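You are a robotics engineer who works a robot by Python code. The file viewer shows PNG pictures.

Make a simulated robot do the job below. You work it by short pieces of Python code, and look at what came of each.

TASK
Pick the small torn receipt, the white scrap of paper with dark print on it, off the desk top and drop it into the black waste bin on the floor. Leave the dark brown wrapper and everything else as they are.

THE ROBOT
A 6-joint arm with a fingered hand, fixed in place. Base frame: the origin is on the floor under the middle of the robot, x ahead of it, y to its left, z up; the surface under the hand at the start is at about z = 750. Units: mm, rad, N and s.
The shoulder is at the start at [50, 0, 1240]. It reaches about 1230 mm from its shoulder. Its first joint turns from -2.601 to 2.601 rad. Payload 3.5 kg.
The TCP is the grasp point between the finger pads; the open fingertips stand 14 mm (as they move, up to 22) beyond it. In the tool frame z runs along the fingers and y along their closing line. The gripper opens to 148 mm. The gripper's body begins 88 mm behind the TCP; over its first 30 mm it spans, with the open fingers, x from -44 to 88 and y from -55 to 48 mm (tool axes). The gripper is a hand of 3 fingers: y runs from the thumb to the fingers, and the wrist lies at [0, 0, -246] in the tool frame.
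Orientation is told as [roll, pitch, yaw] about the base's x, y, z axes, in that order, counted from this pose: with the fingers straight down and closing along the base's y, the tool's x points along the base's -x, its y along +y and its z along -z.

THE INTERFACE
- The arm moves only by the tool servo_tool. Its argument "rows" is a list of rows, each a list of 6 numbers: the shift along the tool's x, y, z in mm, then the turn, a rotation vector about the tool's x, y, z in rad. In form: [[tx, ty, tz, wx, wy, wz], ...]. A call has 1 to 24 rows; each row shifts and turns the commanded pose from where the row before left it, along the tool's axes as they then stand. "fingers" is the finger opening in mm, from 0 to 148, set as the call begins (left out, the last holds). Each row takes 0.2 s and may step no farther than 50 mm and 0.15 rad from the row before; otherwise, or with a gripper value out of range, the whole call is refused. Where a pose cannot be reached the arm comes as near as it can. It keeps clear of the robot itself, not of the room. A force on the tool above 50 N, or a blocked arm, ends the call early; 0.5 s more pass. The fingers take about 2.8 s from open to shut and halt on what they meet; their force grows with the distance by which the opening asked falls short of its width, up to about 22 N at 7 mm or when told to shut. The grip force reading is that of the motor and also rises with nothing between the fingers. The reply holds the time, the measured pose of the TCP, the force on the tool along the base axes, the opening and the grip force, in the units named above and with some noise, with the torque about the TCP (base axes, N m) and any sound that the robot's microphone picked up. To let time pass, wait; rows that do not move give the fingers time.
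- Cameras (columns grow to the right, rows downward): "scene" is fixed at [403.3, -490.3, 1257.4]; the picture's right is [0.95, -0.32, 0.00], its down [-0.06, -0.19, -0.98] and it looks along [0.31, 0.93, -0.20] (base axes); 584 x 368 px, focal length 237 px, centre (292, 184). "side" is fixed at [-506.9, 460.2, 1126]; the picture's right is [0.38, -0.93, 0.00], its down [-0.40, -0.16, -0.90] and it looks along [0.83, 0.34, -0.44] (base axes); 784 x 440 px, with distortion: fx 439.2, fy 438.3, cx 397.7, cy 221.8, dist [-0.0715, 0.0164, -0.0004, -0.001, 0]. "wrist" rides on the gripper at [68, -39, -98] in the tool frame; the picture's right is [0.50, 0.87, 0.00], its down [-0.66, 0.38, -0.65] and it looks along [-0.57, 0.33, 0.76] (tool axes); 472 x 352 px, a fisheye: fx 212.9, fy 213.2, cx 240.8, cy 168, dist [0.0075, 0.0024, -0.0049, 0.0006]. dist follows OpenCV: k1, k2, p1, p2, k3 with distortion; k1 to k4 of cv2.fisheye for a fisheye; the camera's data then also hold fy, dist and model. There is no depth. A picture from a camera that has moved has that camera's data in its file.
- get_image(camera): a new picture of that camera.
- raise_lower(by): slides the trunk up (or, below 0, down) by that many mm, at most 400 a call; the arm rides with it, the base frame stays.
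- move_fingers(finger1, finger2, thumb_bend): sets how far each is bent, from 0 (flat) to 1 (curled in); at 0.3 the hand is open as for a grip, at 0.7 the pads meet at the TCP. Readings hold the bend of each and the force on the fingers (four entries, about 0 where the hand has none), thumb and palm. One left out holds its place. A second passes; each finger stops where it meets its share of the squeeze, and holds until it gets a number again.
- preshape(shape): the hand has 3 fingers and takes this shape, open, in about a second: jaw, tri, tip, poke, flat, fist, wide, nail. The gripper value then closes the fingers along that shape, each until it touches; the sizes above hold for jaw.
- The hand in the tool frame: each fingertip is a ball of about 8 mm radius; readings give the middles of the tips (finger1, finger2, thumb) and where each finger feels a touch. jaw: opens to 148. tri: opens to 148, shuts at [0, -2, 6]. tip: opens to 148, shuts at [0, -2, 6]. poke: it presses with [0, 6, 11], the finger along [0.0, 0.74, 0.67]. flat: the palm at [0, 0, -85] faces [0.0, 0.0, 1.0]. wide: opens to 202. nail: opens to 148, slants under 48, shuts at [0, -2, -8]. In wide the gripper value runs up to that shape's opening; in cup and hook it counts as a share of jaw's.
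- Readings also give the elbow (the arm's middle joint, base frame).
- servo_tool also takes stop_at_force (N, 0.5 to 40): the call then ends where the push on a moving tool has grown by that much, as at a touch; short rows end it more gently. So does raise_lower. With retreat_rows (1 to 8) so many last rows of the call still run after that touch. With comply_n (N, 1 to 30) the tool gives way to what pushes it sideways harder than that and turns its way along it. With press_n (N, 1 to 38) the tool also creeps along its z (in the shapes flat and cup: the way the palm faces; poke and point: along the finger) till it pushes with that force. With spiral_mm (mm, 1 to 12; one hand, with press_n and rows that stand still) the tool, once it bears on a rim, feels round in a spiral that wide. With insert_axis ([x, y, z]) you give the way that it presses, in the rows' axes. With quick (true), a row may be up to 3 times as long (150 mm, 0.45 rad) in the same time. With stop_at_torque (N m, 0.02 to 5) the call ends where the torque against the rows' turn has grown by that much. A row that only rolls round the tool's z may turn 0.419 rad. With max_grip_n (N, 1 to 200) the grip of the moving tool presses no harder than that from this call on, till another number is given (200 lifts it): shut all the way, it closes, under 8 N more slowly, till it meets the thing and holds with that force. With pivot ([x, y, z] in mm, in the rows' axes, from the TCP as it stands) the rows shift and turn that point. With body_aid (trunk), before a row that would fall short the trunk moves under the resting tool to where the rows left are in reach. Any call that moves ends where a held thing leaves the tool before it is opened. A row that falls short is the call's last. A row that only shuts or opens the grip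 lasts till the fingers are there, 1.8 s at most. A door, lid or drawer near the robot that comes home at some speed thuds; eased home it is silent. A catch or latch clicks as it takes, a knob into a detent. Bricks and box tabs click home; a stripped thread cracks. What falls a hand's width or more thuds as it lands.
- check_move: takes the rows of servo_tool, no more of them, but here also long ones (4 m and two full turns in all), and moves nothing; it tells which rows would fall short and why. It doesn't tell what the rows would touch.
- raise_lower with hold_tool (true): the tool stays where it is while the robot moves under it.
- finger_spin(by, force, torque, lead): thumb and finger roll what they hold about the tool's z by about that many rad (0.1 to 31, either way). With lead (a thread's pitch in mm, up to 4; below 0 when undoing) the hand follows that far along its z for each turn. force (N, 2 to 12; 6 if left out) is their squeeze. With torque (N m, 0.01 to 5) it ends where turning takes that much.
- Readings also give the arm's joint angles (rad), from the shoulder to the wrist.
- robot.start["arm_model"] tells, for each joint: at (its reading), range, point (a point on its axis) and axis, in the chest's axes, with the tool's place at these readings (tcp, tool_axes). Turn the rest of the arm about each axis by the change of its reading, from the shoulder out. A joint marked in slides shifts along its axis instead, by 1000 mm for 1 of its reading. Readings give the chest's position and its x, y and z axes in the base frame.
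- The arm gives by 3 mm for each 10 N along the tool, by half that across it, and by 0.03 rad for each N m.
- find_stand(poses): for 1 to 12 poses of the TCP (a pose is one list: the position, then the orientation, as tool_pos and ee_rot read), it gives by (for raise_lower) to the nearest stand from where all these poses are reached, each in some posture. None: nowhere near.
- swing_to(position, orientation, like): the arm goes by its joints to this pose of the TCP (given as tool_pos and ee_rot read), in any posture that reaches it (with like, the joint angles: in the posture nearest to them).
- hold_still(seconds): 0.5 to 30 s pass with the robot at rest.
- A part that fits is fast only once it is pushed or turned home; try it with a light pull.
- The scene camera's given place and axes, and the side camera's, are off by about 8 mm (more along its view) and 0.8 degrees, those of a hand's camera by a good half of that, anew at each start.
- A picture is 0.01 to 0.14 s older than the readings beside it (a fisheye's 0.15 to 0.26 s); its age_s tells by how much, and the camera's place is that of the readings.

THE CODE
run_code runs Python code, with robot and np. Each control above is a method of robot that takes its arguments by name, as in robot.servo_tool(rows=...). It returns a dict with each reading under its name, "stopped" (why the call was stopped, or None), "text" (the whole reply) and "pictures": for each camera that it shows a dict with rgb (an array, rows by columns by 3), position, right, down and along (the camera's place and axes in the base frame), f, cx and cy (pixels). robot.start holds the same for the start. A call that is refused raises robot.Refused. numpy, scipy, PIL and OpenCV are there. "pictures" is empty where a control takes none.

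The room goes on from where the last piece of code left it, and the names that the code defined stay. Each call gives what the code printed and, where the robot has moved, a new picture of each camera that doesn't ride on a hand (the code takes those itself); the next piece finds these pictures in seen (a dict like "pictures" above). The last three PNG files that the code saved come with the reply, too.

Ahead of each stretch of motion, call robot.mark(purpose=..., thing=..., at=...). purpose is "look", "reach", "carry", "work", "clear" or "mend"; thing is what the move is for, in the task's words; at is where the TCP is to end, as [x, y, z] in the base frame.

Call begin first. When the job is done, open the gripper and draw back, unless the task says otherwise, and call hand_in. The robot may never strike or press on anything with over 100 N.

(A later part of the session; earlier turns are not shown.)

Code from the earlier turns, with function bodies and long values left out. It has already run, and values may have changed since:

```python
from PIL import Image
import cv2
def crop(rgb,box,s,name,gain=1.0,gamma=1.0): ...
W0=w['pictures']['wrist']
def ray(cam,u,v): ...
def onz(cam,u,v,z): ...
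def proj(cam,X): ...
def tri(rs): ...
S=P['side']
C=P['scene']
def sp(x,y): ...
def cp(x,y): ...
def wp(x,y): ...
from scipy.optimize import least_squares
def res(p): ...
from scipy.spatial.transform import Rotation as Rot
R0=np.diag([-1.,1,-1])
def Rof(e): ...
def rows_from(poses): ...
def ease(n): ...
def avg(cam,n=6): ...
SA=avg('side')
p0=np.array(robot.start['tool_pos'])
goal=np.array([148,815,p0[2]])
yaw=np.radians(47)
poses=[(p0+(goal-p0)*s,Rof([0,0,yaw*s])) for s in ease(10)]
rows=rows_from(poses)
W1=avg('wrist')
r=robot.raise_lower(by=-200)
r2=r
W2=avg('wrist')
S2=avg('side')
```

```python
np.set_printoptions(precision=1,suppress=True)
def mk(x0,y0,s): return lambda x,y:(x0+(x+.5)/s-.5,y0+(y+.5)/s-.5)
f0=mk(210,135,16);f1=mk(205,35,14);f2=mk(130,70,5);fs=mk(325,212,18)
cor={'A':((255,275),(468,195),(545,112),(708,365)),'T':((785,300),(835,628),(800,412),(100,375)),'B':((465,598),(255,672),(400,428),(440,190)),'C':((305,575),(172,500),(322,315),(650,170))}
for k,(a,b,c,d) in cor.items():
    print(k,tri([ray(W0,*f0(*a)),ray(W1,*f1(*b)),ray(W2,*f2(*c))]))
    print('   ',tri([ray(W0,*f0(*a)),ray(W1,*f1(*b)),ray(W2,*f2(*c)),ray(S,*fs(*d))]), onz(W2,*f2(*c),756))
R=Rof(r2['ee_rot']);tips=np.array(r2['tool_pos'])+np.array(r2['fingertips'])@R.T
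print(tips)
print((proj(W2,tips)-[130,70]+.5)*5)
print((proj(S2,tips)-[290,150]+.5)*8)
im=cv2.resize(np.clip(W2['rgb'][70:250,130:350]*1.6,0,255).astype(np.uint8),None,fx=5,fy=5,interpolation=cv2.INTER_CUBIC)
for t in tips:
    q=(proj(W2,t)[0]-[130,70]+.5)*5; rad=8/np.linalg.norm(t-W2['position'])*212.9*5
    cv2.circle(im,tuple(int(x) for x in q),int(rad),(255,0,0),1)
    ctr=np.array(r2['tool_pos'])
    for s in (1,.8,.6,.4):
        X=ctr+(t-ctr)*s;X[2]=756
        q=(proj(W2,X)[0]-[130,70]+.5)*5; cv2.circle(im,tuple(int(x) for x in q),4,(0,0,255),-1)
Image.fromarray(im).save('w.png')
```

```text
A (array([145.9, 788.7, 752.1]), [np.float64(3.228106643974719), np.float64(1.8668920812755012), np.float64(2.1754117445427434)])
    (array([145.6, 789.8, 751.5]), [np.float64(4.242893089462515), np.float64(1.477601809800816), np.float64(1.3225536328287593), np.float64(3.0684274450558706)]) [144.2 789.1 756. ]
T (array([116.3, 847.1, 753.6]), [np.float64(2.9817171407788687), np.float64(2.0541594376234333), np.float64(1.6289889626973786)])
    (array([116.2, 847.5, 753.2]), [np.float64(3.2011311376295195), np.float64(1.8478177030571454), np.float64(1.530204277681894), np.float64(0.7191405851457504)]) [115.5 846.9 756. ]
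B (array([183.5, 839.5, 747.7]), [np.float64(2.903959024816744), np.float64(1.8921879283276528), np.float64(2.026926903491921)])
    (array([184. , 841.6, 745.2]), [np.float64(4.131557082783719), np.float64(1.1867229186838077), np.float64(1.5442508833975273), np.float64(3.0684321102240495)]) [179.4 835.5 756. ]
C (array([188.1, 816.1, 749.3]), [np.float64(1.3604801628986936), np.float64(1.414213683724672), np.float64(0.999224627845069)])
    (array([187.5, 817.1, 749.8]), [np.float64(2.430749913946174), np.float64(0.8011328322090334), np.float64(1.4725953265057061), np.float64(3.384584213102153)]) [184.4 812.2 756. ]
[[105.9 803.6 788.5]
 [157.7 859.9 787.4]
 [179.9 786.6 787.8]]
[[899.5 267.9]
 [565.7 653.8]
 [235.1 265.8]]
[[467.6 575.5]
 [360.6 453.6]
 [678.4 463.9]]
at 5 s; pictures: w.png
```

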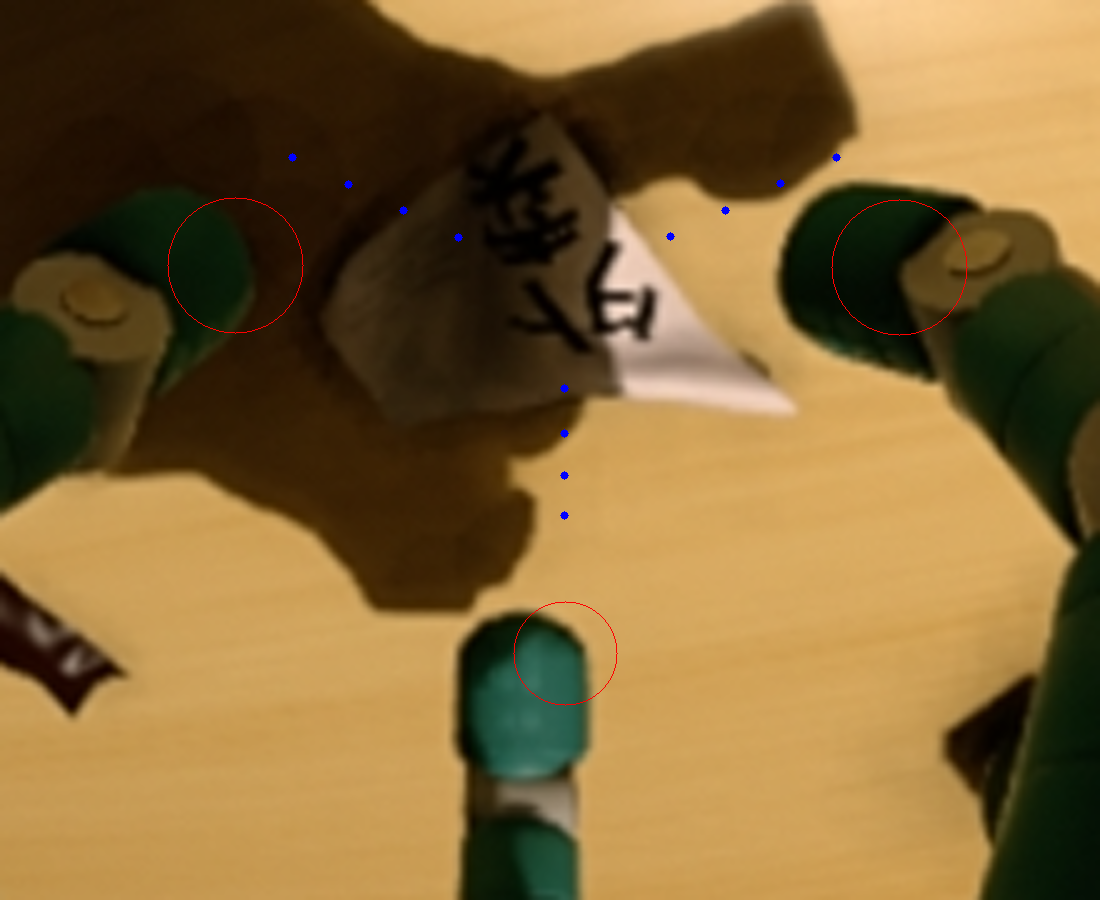

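```python
robot.mark(purpose='reach',thing='small torn receipt',at=[148,816,763])
r=robot.raise_lower(by=-35,stop_at_force=2); print(r['text']); r3=r
W3=avg('wrist',4); S3=avg('side',4)
crop(W3['rgb'],(130,70,350,250),5,'w.png',gain=2.0,gamma=0.8)
crop(S3['rgb'],(290,160,410,270),8,'s.png',gain=1.6)
```

```text
time: 7.7
tool_pos: [148.3, 815.8, 765.8]
ee_rot: [0.002, 0.002, 0.819]
wrist_force: [-0.2, -0.2, -0.5]
wrist_torque: [0.01, 0.0, 0.02]
grip_width: 71.9
grip_force: 0.1
shape: jaw
bend: [0.5, 0.5, 0.51]
finger forces: [0.0, 0.0, 0.0, 0.0, 0.0, 0.1]
fingertips: [[38.2, 21.7, 5.4], [-38.3, 22.3, 6.2], [0.1, -43.9, 5.8]]
joint angles: [-1.45, 0.0, 0.183, 0.199, 0.002, -1.573, -0.939]
elbow: [137.7, 714.9, 1010.3]
trunk travel left (down, up): [-526.0, 444.0]
chest position: [-0.5, 0.7, 1010.5]
chest axes: [[1.0, 0.0, 0.0001], [0.0, 1.0, 0.0001], [-0.0001, -0.0001, 1.0]]
stopped: the force on the tool changed by as much as was asked; the commanded pose is now the measured one
at 8 s; pictures: scene, side, w.png, s.png
```

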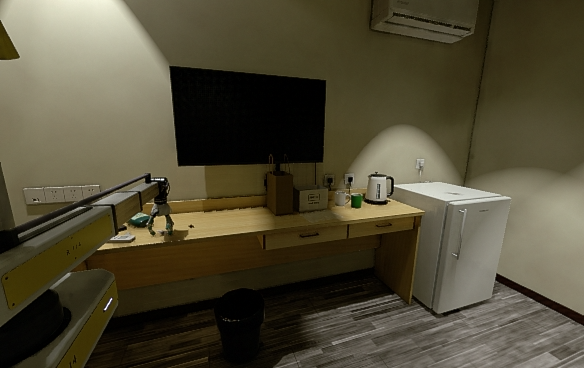

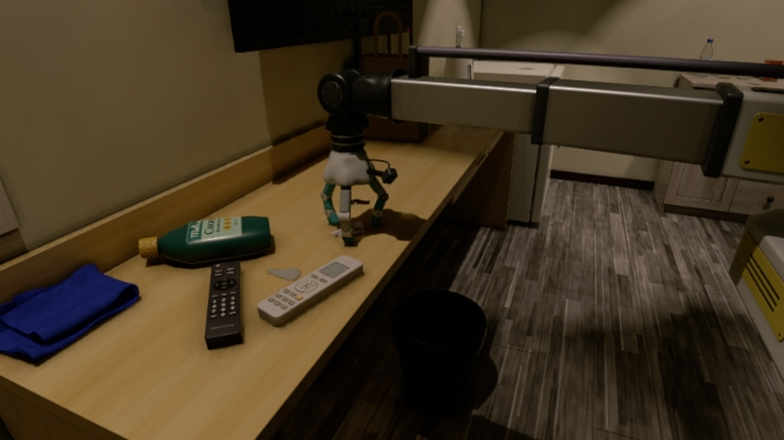

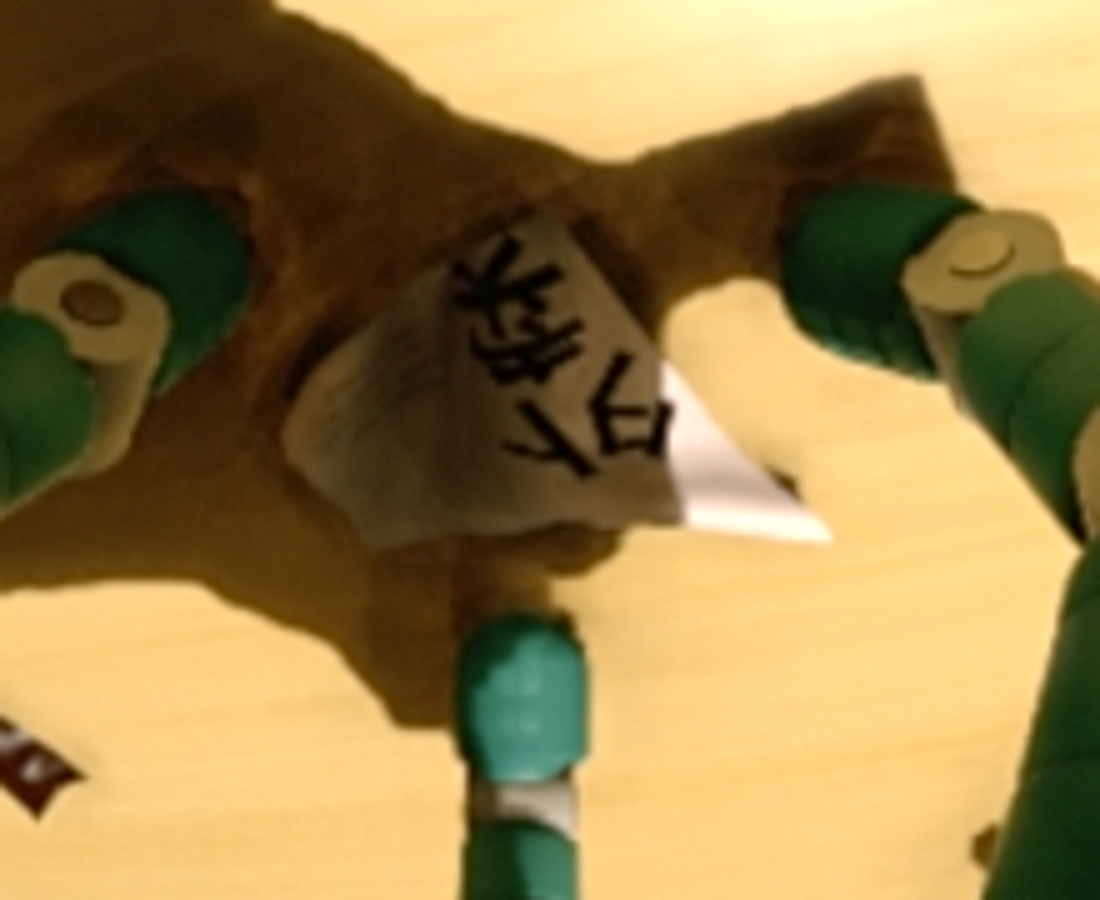

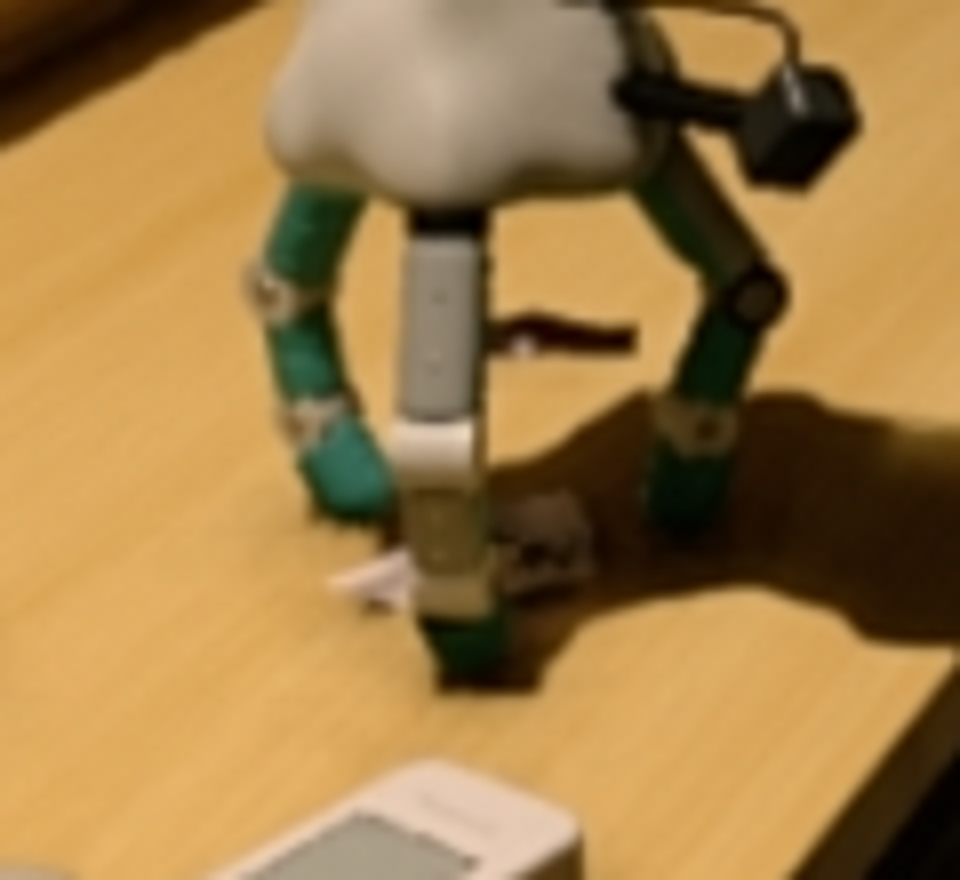

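```python
ps=np.array([robot.get_image(camera='wrist')['pictures']['wrist']['position'] for _ in range(12)])
print(ps.mean(0),ps.std(0))
f3=mk(130,70,5)
cor3={'A':(540,200),'T':(832,540),'B':(375,556),'C':(280,438)}
for k,(a,b,c,d) in cor.items():
    print(k,tri([ray(W1,*f1(*b)),ray(W2,*f2(*c)),ray(W3,*f3(*cor3[k])),ray(S,*fs(*d))]))
crop(SA['rgb'],(325,212,377,248),18,'s.png',gain=1.5)
```

```text
[130.  741.4 863.4] [0. 0. 0.]
A (array([144.9, 791.4, 751.4]), [np.float64(2.3484783673171608), np.float64(0.6745347300584333), np.float64(1.4154231518692855), np.float64(1.3560270772892278)])
T (array([115.8, 848.7, 754.3]), [np.float64(1.6617181710084048), np.float64(0.5475164908724325), np.float64(1.710194285393806), np.float64(1.0039920263034925)])
B (array([183.5, 843.7, 745.5]), [np.float64(2.6012353618255513), np.float64(0.785151398468408), np.float64(2.20728356821049), np.float64(1.0879010476648792)])
C (array([187.4, 818.2, 749.3]), [np.float64(1.1384268252346768), np.float64(2.181018170044245), np.float64(0.49027133382243643), np.float64(2.4552716666378687)])
at 8 s; pictures: s.png
```

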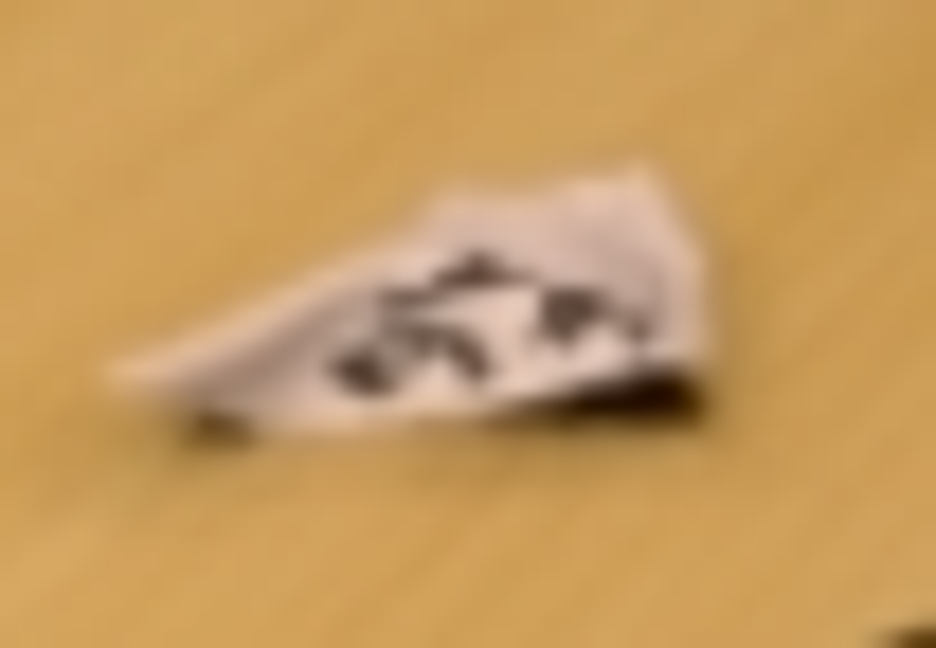

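```python
robot.mark(purpose='reach',thing='small torn receipt',at=[148,816,764])
r=robot.raise_lower(by=-1.2); print(r['text'])
if abs(r['wrist_force'][2])<8:
    r=robot.servo_tool(rows=[[0]*6]*8,fingers=0,max_grip_n=5); print(r['text']); r4=r
W4=avg('wrist',4); S4=avg('side',4)
crop(W4['rgb'],(130,70,350,250),5,'w.png',gain=2.0,gamma=0.8)
crop(S4['rgb'],(290,160,410,270),8,'s.png',gain=1.6)
```

```text
time: 8.2
tool_pos: [147.3, 816.3, 764.6]
ee_rot: [0.002, 0.002, 0.817]
wrist_force: [-0.5, -0.1, 7.2]
wrist_torque: [0.2, 0.03, 0.01]
grip_width: 71.9
grip_force: 0.2
shape: jaw
bend: [0.51, 0.5, 0.51]
finger forces: [2.3, 5.1, 0.0, 0.0, 0.1, 0.0]
fingertips: [[38.2, 21.7, 5.4], [-38.3, 22.3, 6.2], [0.1, -43.9, 5.8]]
touch: [[38.1, 22.2, 14.7], [-38.3, 21.7, 14.7], -]
joint angles: [-1.45, 0.0, 0.183, 0.199, 0.002, -1.571, -0.939]
elbow: [137.7, 717.5, 1009.4]
trunk travel left (down, up): [-525.0, 445.0]
chest position: [0.4, 0.3, 1011.1]
chest axes: [[1.0, 0.0, 0.0001], [0.0, 1.0, 0.0004], [-0.0001, -0.0004, 1.0]]
time: 10.4
tool_pos: [147.6, 816.4, 764.5]
ee_rot: [0.002, 0.001, 0.817]
wrist_force: [1.4, 0.9, 8.0]
mean force: [0.13, 0.72, 8.03]
wrist_torque: [0.1, -0.06, 0.0]
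grip_width: 36.4
grip_force: 0.0
shape: jaw
bend: [0.6, 0.54, 0.64]
finger forces: [1.0, 4.4, 0.0, 0.0, 3.1, 0.0]
fingertips: [[23.5, 14.1, 6.0], [-31.5, 19.2, 6.3], [-0.7, -18.9, 6.0]]
touch: [[22.2, 10.8, 15.5], [-32.7, 17.4, 14.7], [-0.5, -21.1, 15.0]]
joint angles: [-1.45, 0.0, 0.183, 0.199, 0.002, -1.571, -0.939]
elbow: [137.7, 717.5, 1009.4]
joints allow a turn about the tool's z of: [3.84, -1.92]
trunk travel left (down, up): [-525.0, 445.0]
chest position: [0.4, 0.4, 1011.1]
chest axes: [[1.0, -0.0001, 0.0001], [0.0001, 1.0, 0.0004], [-0.0001, -0.0004, 1.0]]
at 12 s; pictures: scene, side, w.png, s.png
```

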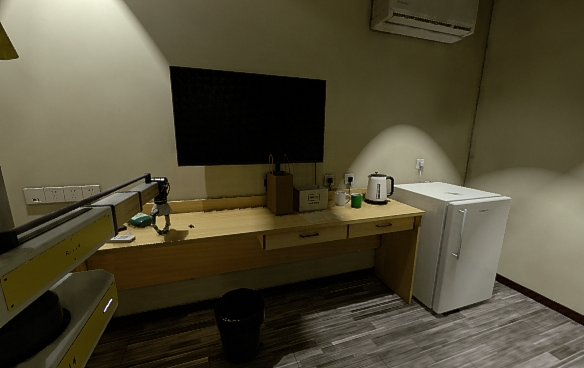

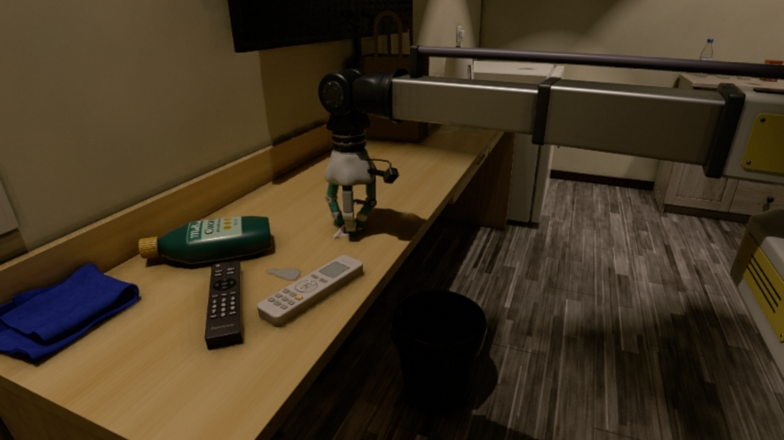

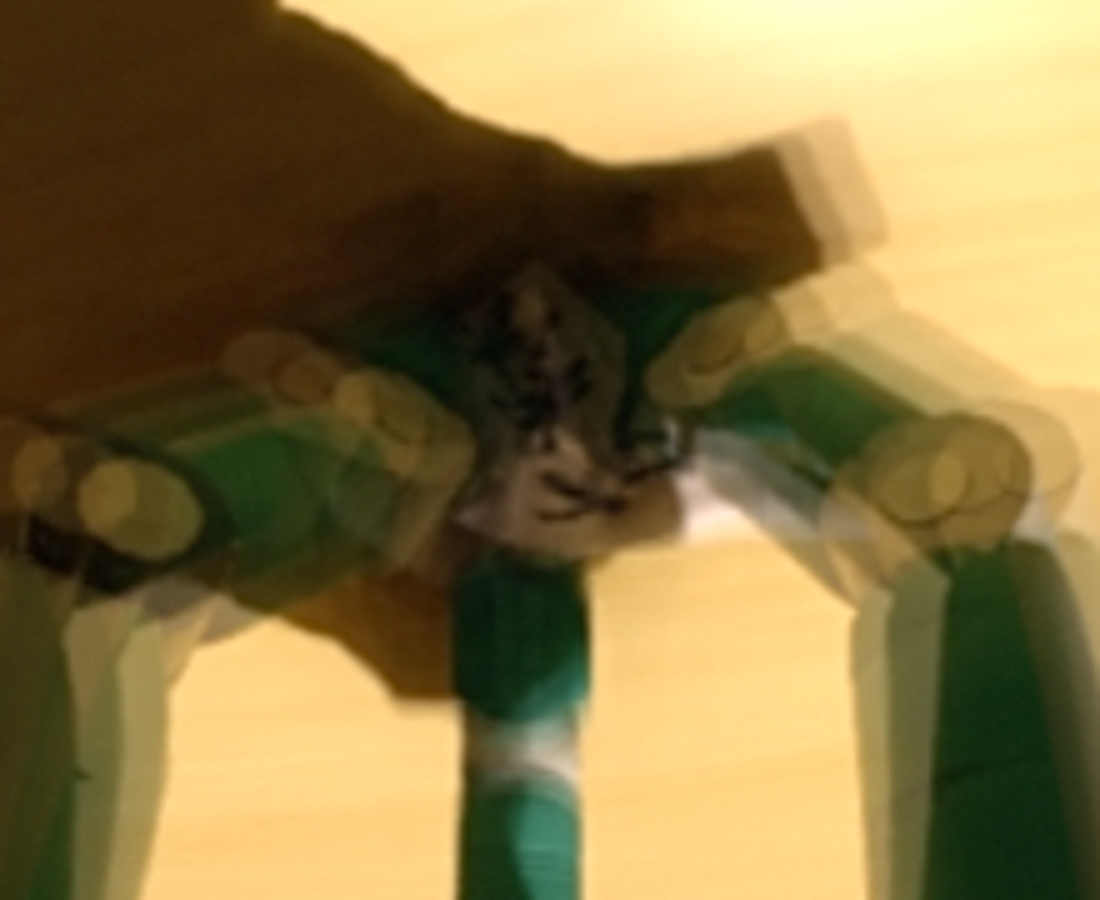

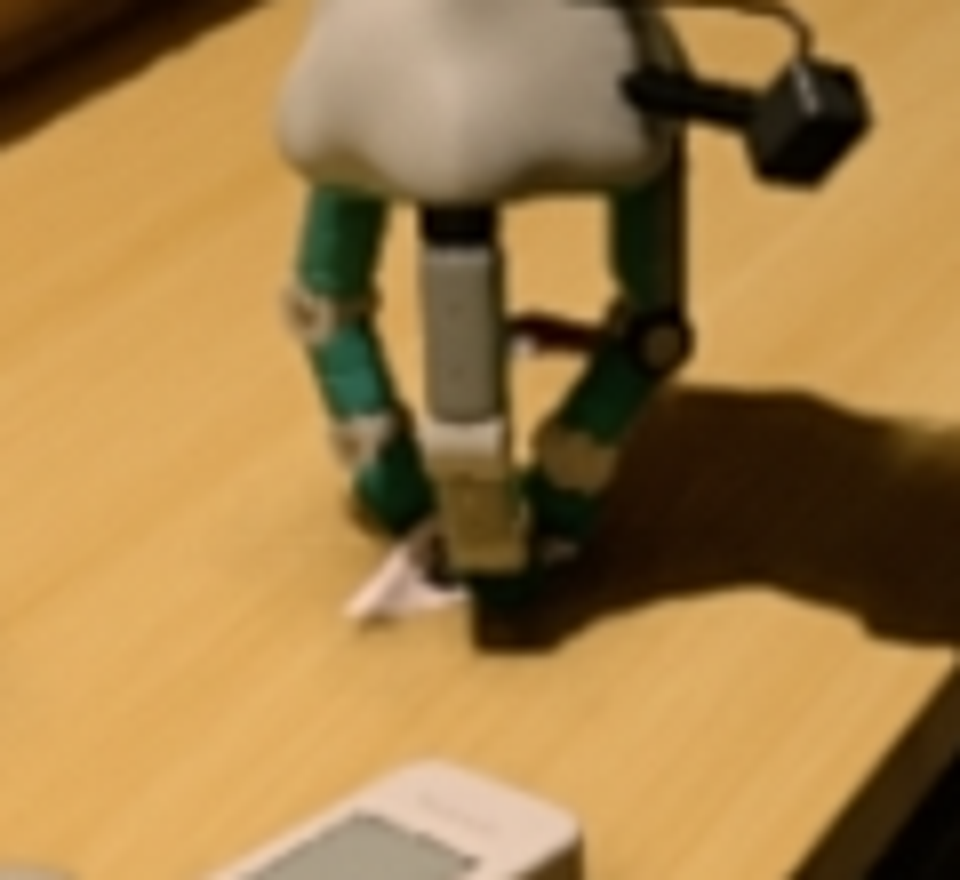

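```python
r=robot.hold_still(seconds=0.5); print(r['text'])
W4=avg('wrist',3); S4=avg('side',3)
crop(W4['rgb'],(160,90,320,230),7,'w.png',gain=2.5,gamma=0.7)
crop(S4['rgb'],(310,190,390,260),12,'s.png',gain=2,gamma=0.8)
```

```text
time: 12.3
tool_pos: [150.6, 815.3, 766.2]
ee_rot: [-0.006, 0.002, 0.818]
wrist_force: [2.9, -1.6, 21.2]
mean force: [3.55, -2.3, 21.63]
wrist_torque: [0.03, -0.09, 0.02]
grip_width: 3.0
grip_force: 0.1
shape: jaw
bend: [0.67, 0.61, 0.7]
finger forces: [3.5, 3.8, 0.1, 0.1, 13.1, 0.1]
fingertips: [[10.8, 5.5, 7.2], [-20.1, 12.7, 7.4], [0.1, -4.3, 6.5]]
touch: [[9.8, 6.1, 15.7], [-18.8, 11.8, 15.9], [0.0, -6.3, 16.5]]
joint angles: [-1.45, 0.0, 0.183, 0.199, -0.002, -1.576, -0.939]
elbow: [139.3, 720.4, 1012.1]
trunk travel left (down, up): [-525.0, 445.0]
chest position: [0.3, -2.7, 1009.7]
chest axes: [[1.0, -0.0001, 0.0001], [0.0001, 1.0, 0.0016], [-0.0001, -0.0016, 1.0]]
at 12 s; pictures: scene, side, w.png, s.png
```

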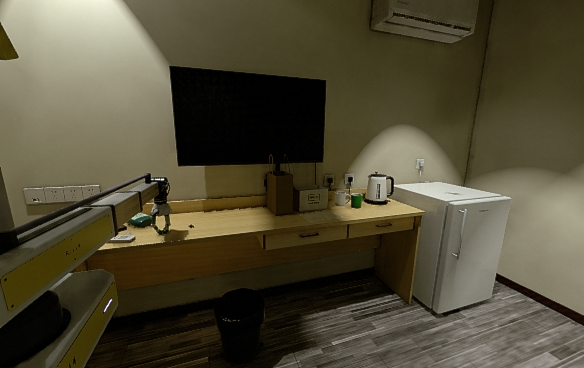

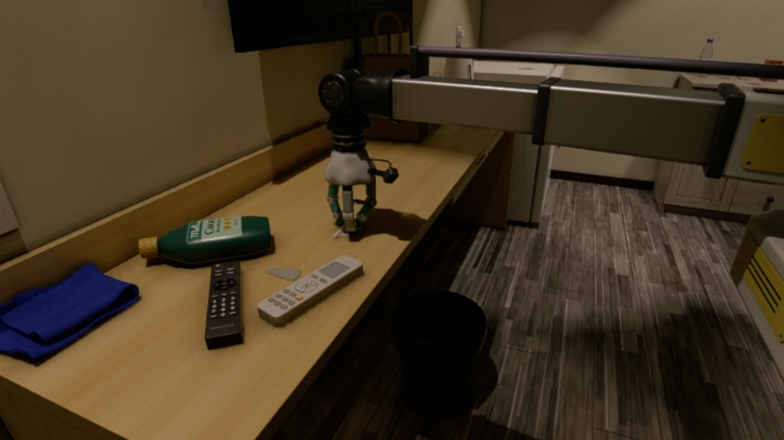

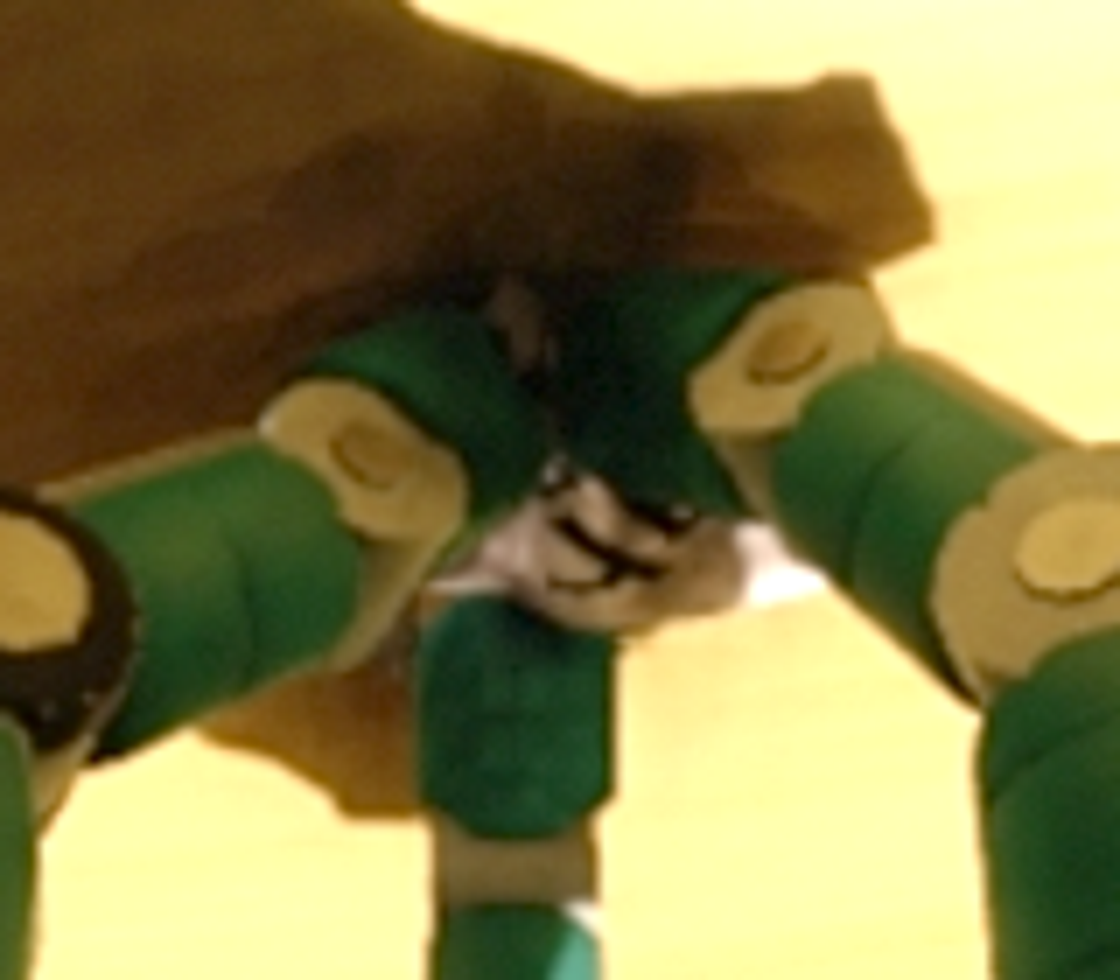

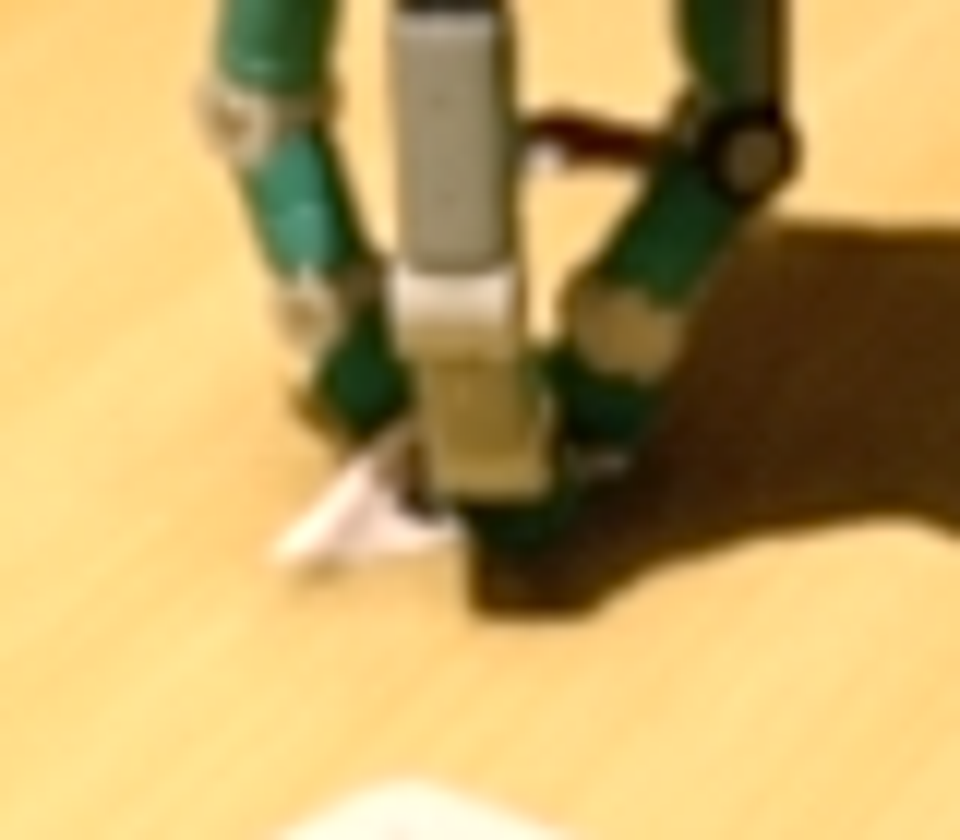

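```python
robot.mark(purpose='carry',thing='small torn receipt',at=[148,816,825])
r=robot.raise_lower(by=60); print(r['text']); r5=r
W5=avg('wrist',3); S5=avg('side',3)
crop(W5['rgb'],(160,90,320,230),7,'w.png',gain=2,gamma=0.7)
crop(S5['rgb'],(300,160,400,260),9,'s.png',gain=1.6,gamma=0.8)
```

```text
time: 13.6
tool_pos: [146.2, 816.5, 823.2]
ee_rot: [-0.001, 0.005, 0.82]
wrist_force: [-0.3, 0.0, -0.3]
wrist_torque: [-0.02, 0.02, 0.04]
grip_width: 0.0
grip_force: 5.2
shape: jaw
bend: [0.67, 0.66, 0.7]
finger forces: [0.0, 0.0, 0.0, 0.0, 0.1, 0.0]
fingertips: [[11.0, 7.3, 7.0], [-12.3, 5.6, 8.6], [0.1, -4.3, 6.5]]
joint angles: [-1.452, 0.0, 0.183, 0.199, 0.002, -1.574, -0.937]
elbow: [137.1, 719.8, 1066.6]
trunk travel left (down, up): [-585.0, 385.0]
chest position: [-0.7, 0.4, 1069.5]
chest axes: [[1.0, 0.0, 0.0], [0.0, 1.0, -0.0001], [0.0, 0.0001, 1.0]]
at 14 s; pictures: scene, side, w.png, s.png
```

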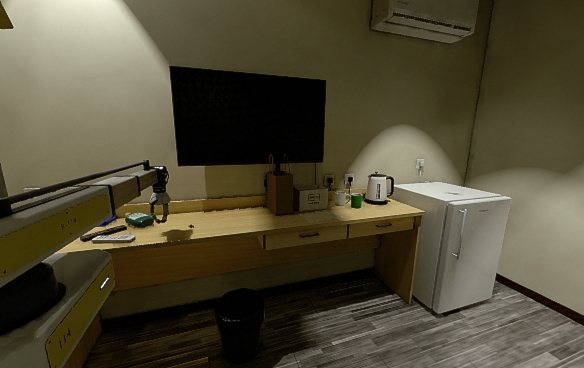

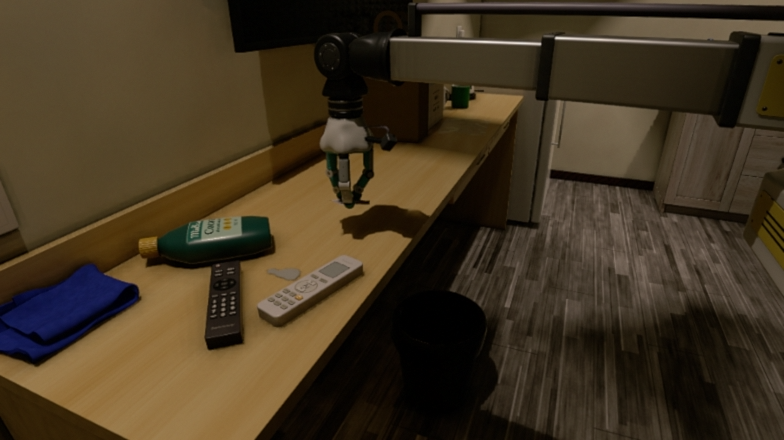

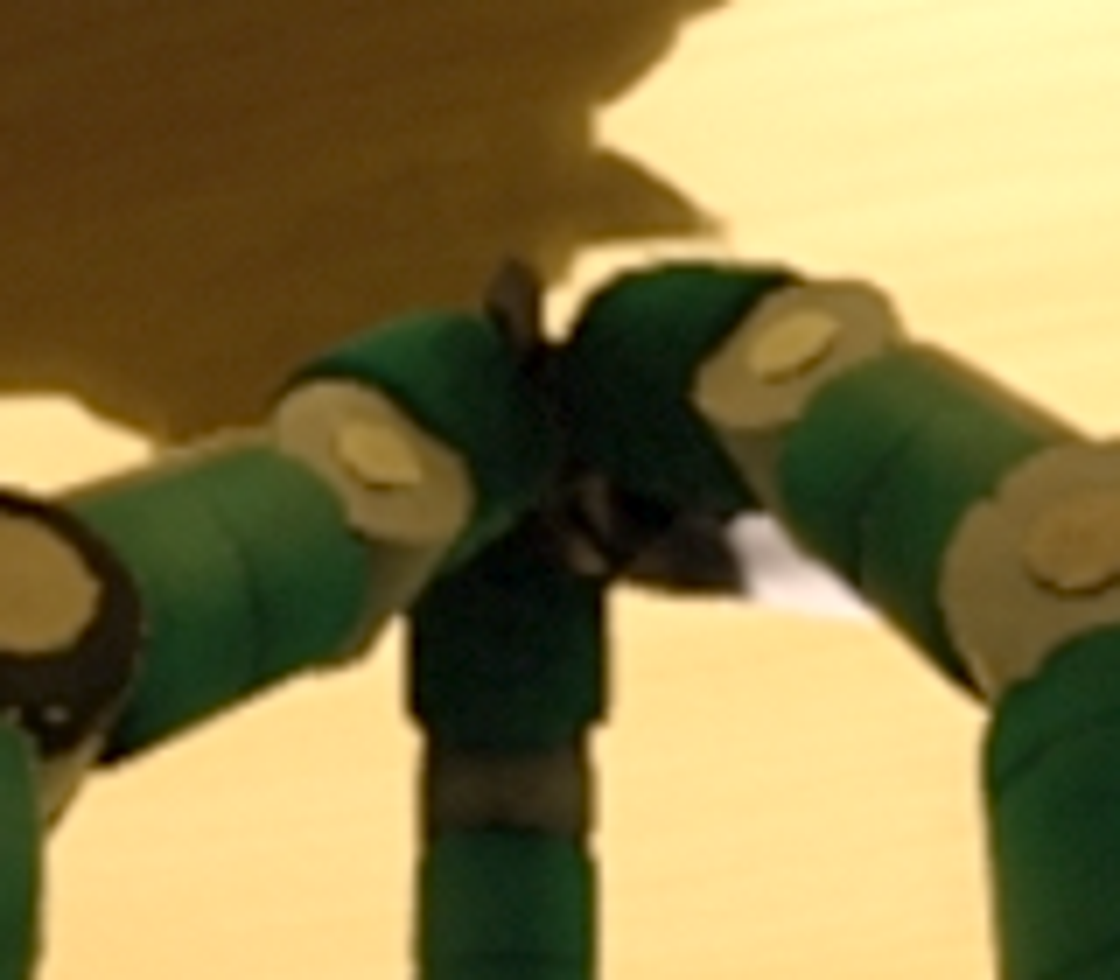

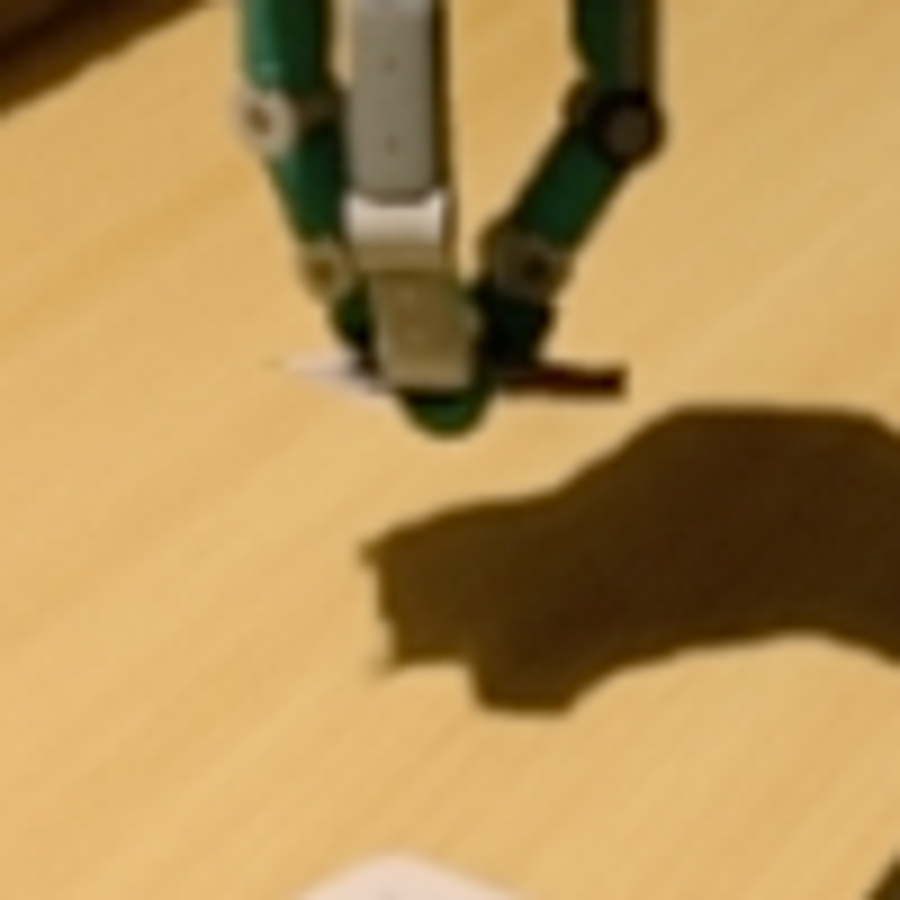

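```python
def ony(cam,u,v,y):
    o,d=ray(cam,u,v); return o+d*(y-o[1])/d[1]
CA=avg('scene',5)
for n,q in [('edge top',(400,292)),('edge bottom',(400,305)),('drawer top left',(815,260)),('drawer bottom left',(818,318)),('drawer side',(790,262))]:
    print(n,ony(C,*cp(*q),700),ony(C,*cp(*q),720))
# wrist and rod in the side picture, on the arm's vertical plane
d=np.array([146.2-50,816.5,0]);d/=np.linalg.norm(d);n=np.array([d[1],-d[0],0])
for nme,q in [('wrist top',(336,33)),('wrist front',(315,53)),('rod top',(413,3)),('rod front',(407,20)),('tube bottom',(420,82)),('housing bottom',(760,127))]:
    o,v=ray(S5,*q);t=((np.array([50,0,0])-o)@n)/(v@n);X=o+t*v
    print(nme,'along',round((X-[146.2,816.5,0])@d),'above TCP',round(X[2]-823.5))
crop(CA['rgb'],(200,205,320,275),8,'c.png',gamma=0.7)
p=np.array([147.5,816.2,823.7]);th0=np.arctan2(p[1],p[0]-50)
B=np.array([497,733.]);th1=np.arctan2(B[1],B[0]-50)
g=np.array([50+605/np.tan(th1),605,p[2]]);print(g,np.degrees([th0,th1]))
poses=[(p+(g-p)*s,Rof([0,0,0.819+(th1-th0)*s])) for s in ease(14)]
rows=rows_from(poses);print(max(np.linalg.norm(x[:3]) for x in rows));print(robot.check_move(rows=rows)['text'])
```

```text
edge top [139.5 700.  756. ] [135.  720.  747.6]
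edge bottom [137.8 700.  739.6] [133.4 720.  730.9]
drawer top left [638.3 700.  726.7] [642.3 720.  717.8]
drawer bottom left [640.4 700.  641.1] [644.4 720.  630.8]
drawer side [604.3 700.  728.6] [607.7 720.  719.7]
wrist top along 15 above TCP 273
wrist front along 59 above TCP 241
rod top along -121 above TCP 315
rod front along -112 above TCP 292
tube bottom along -134 above TCP 207
housing bottom along -561 above TCP 193
[418.9 605.  823.7] [83.2 58.6]
38.265607819373685
every row is in reach
fingertips at the last pose, as now bent (base frame): [[406.0, 607.0, 817.0], [428.0, 615.0, 816.0], [421.0, 601.0, 817.0]]
at 14 s; pictures: scene, side, c.png
```

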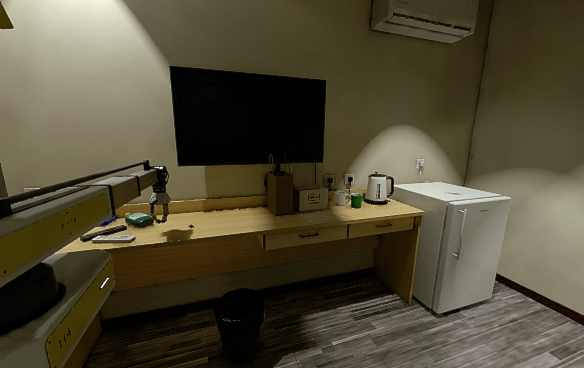

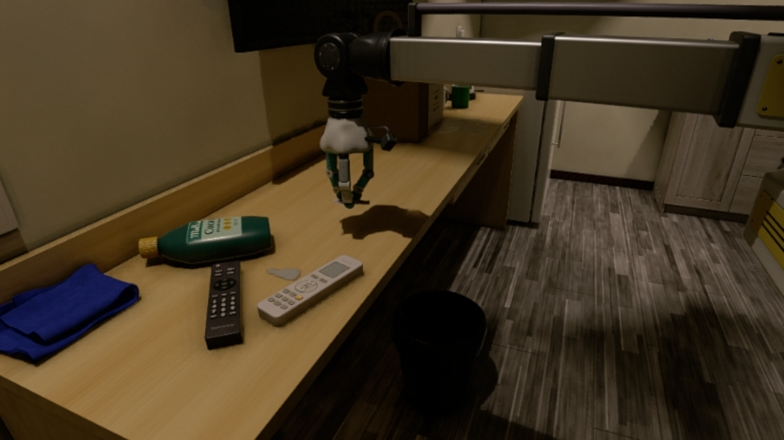

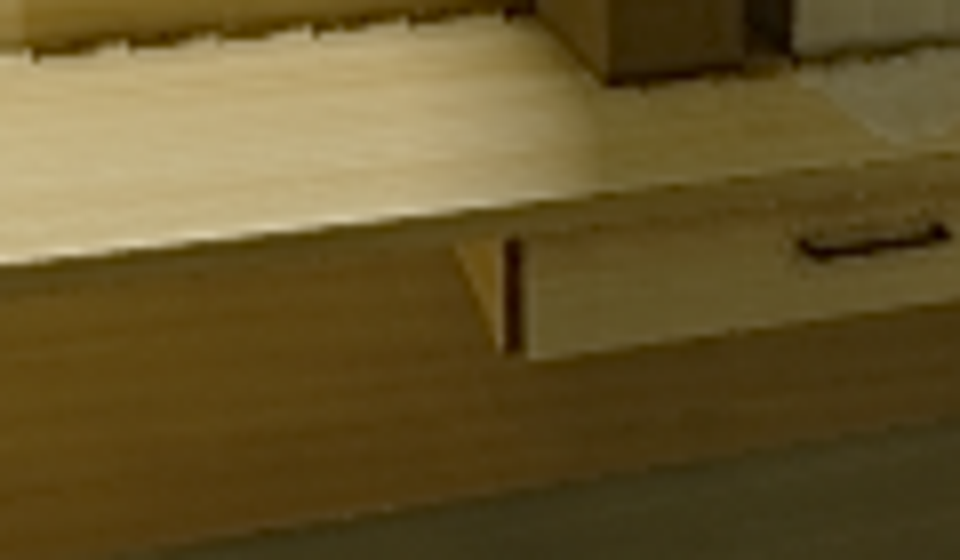

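```python
robot.mark(purpose='carry',thing='small torn receipt',at=[497,733,370])
r=robot.servo_tool(rows=rows); print(r['text']); r6=r
W6=avg('wrist',4)
crop(W6['rgb'],(0,0,472,352),2,'w.png',gain=1.5,gamma=0.6)
```

```text
time: 16.8
tool_pos: [418.6, 604.1, 824.2]
ee_rot: [-0.001, 0.007, 0.39]
wrist_force: [0.5, -0.2, 0.1]
wrist_torque: [0.0, -0.01, 0.04]
grip_width: 0.0
grip_force: 5.0
shape: jaw
bend: [0.67, 0.67, 0.7]
finger forces: [0.0, 0.0, 0.0, 0.0, 0.0, 0.0]
fingertips: [[11.0, 7.3, 7.0], [-11.7, 5.7, 6.7], [0.1, -3.3, 7.2]]
joint angles: [-1.021, 0.0, 0.127, 0.141, 0.003, -1.576, -0.941]
elbow: [367.4, 519.2, 1070.5]
joints allow a turn about the tool's z of: [3.84, -1.92]
trunk travel left (down, up): [-585.0, 385.0]
chest position: [-0.6, 0.1, 1069.9]
chest axes: [[1.0, 0.0, 0.0], [0.0, 1.0, -0.0001], [0.0, 0.0001, 1.0]]
at 17 s; pictures: scene, side, w.png
```

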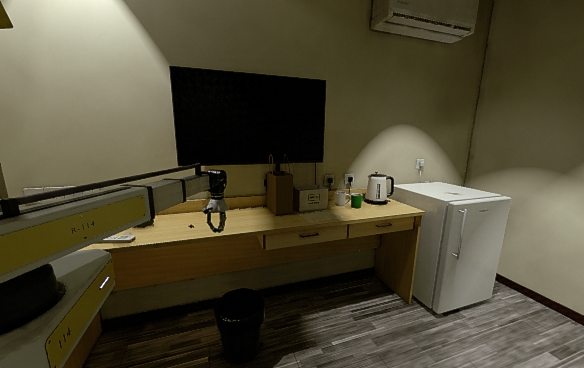

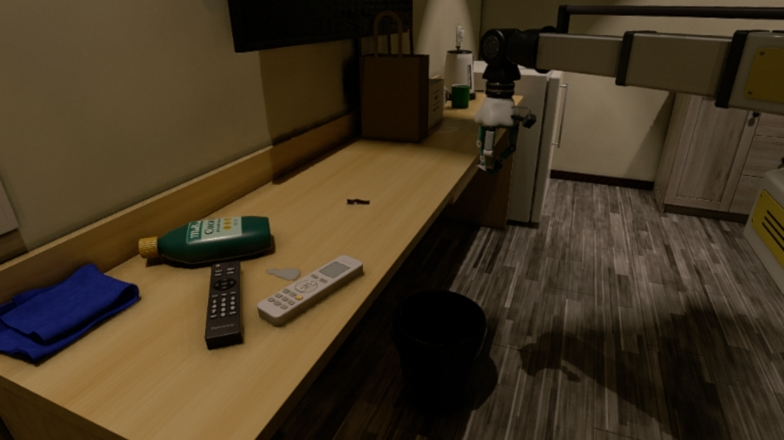

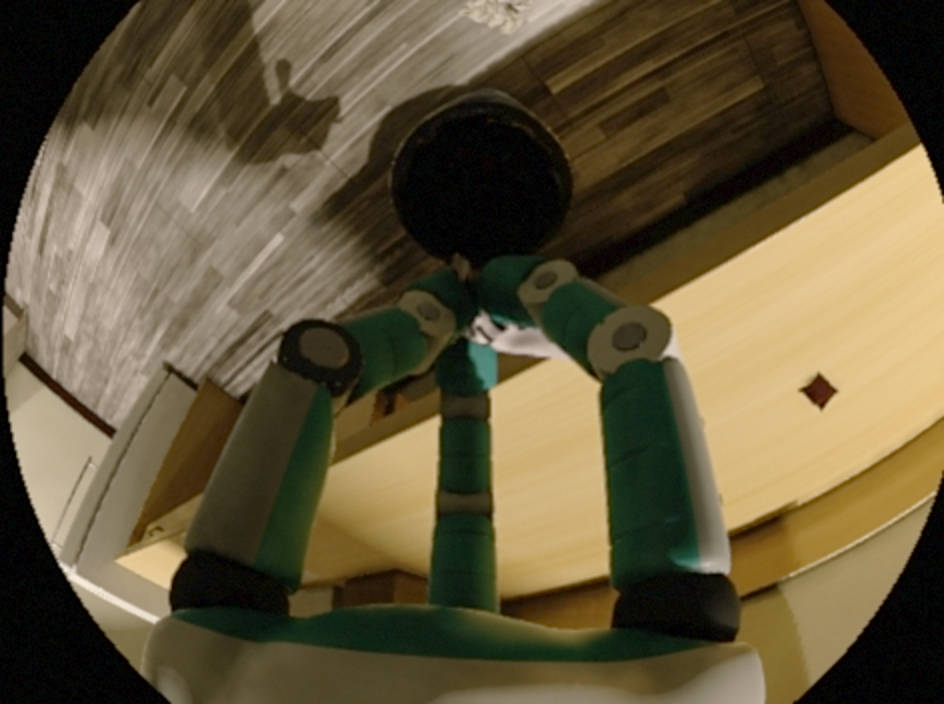

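```python
wr=[wp(*q) for q in [(480,98),(530,112),(565,155),(571,195),(548,240),(420,243),(393,200),(398,150),(432,112)]]
X=np.array([onz(W6,*q,318) for q in wr])
g_=least_squares(lambda p:np.hypot(X[:,0]-p[0],X[:,1]-p[1])-p[2],[500,700,120]);print(g_.x,np.std(g_.fun))
for q in [(920,143),(670,293),(510,380),(335,463)]: print(onz(W6,*wp(*q),750))
print('floor thing',onz(W6,*wp(500,10),20))
```

```text
[509.8 723.  135.5] 1.1230466277282911
[174.6 697.2 750. ]
[365.6 695.4 750. ]
[468.9 695.4 750. ]
[631.4 691.3 750. ]
floor thing [311.4 525.3  20. ]
at 17 s; pictures: none, as the robot has not moved
```

```python
robot.mark(purpose='carry',thing='small torn receipt',at=[503,728,372])
r=robot.raise_lower(by=-400); print(r['text'])
if r['stopped'] is None:
    r=robot.raise_lower(by=-52); print(r['text'])
r7=r
W7=avg('wrist',4);S7=avg('side',4);C7=avg('scene',4)
crop(W7['rgb'],(0,0,472,352),2,'w.png',gain=2,gamma=0.6)
crop(S7['rgb'],(360,140,620,420),4,'s.png',gain=2,gamma=0.6)
crop(C7['rgb'],(150,200,310,368),6,'c.png',gain=1.3,gamma=0.6)
```

```text
time: 21.7
tool_pos: [420.2, 605.0, 424.8]
ee_rot: [-0.001, 0.005, 0.391]
wrist_force: [0.3, -0.1, -0.5]
wrist_torque: [-0.02, 0.01, 0.01]
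grip_width: 0.0
grip_force: 5.0
shape: jaw
bend: [0.67, 0.67, 0.7]
finger forces: [0.0, 0.0, 0.0, 0.1, 0.0, 0.1]
fingertips: [[11.0, 7.3, 7.0], [-11.7, 5.7, 6.7], [0.1, -3.3, 7.2]]
joint angles: [-1.023, 0.0, 0.127, 0.143, 0.003, -1.576, -0.939]
elbow: [369.2, 519.6, 670.9]
trunk travel left (down, up): [-185.0, 785.0]
chest position: [0.6, 0.3, 669.4]
chest axes: [[1.0, 0.0, 0.0], [0.0, 1.0, -0.0002], [0.0, 0.0002, 1.0]]
time: 22.9
tool_pos: [419.5, 603.3, 370.9]
ee_rot: [-0.001, 0.005, 0.391]
wrist_force: [0.3, -0.3, 0.9]
wrist_torque: [-0.05, -0.02, -0.02]
grip_width: 0.0
grip_force: 4.9
shape: jaw
bend: [0.67, 0.67, 0.7]
finger forces: [0.0, 0.1, 0.0, 0.0, 0.0, 0.1]
fingertips: [[11.0, 7.3, 7.0], [-11.7, 5.7, 6.7], [0.1, -3.3, 7.2]]
joint angles: [-1.021, 0.0, 0.127, 0.141, 0.002, -1.576, -0.941]
elbow: [370.5, 521.1, 619.9]
trunk travel left (down, up): [-133.0, 837.0]
chest position: [-0.0, 0.2, 618.4]
chest axes: [[1.0, 0.0, 0.0], [0.0, 1.0, -0.0002], [0.0, 0.0002, 1.0]]
at 23 s; pictures: scene, side, w.png, s.png, c.png
```

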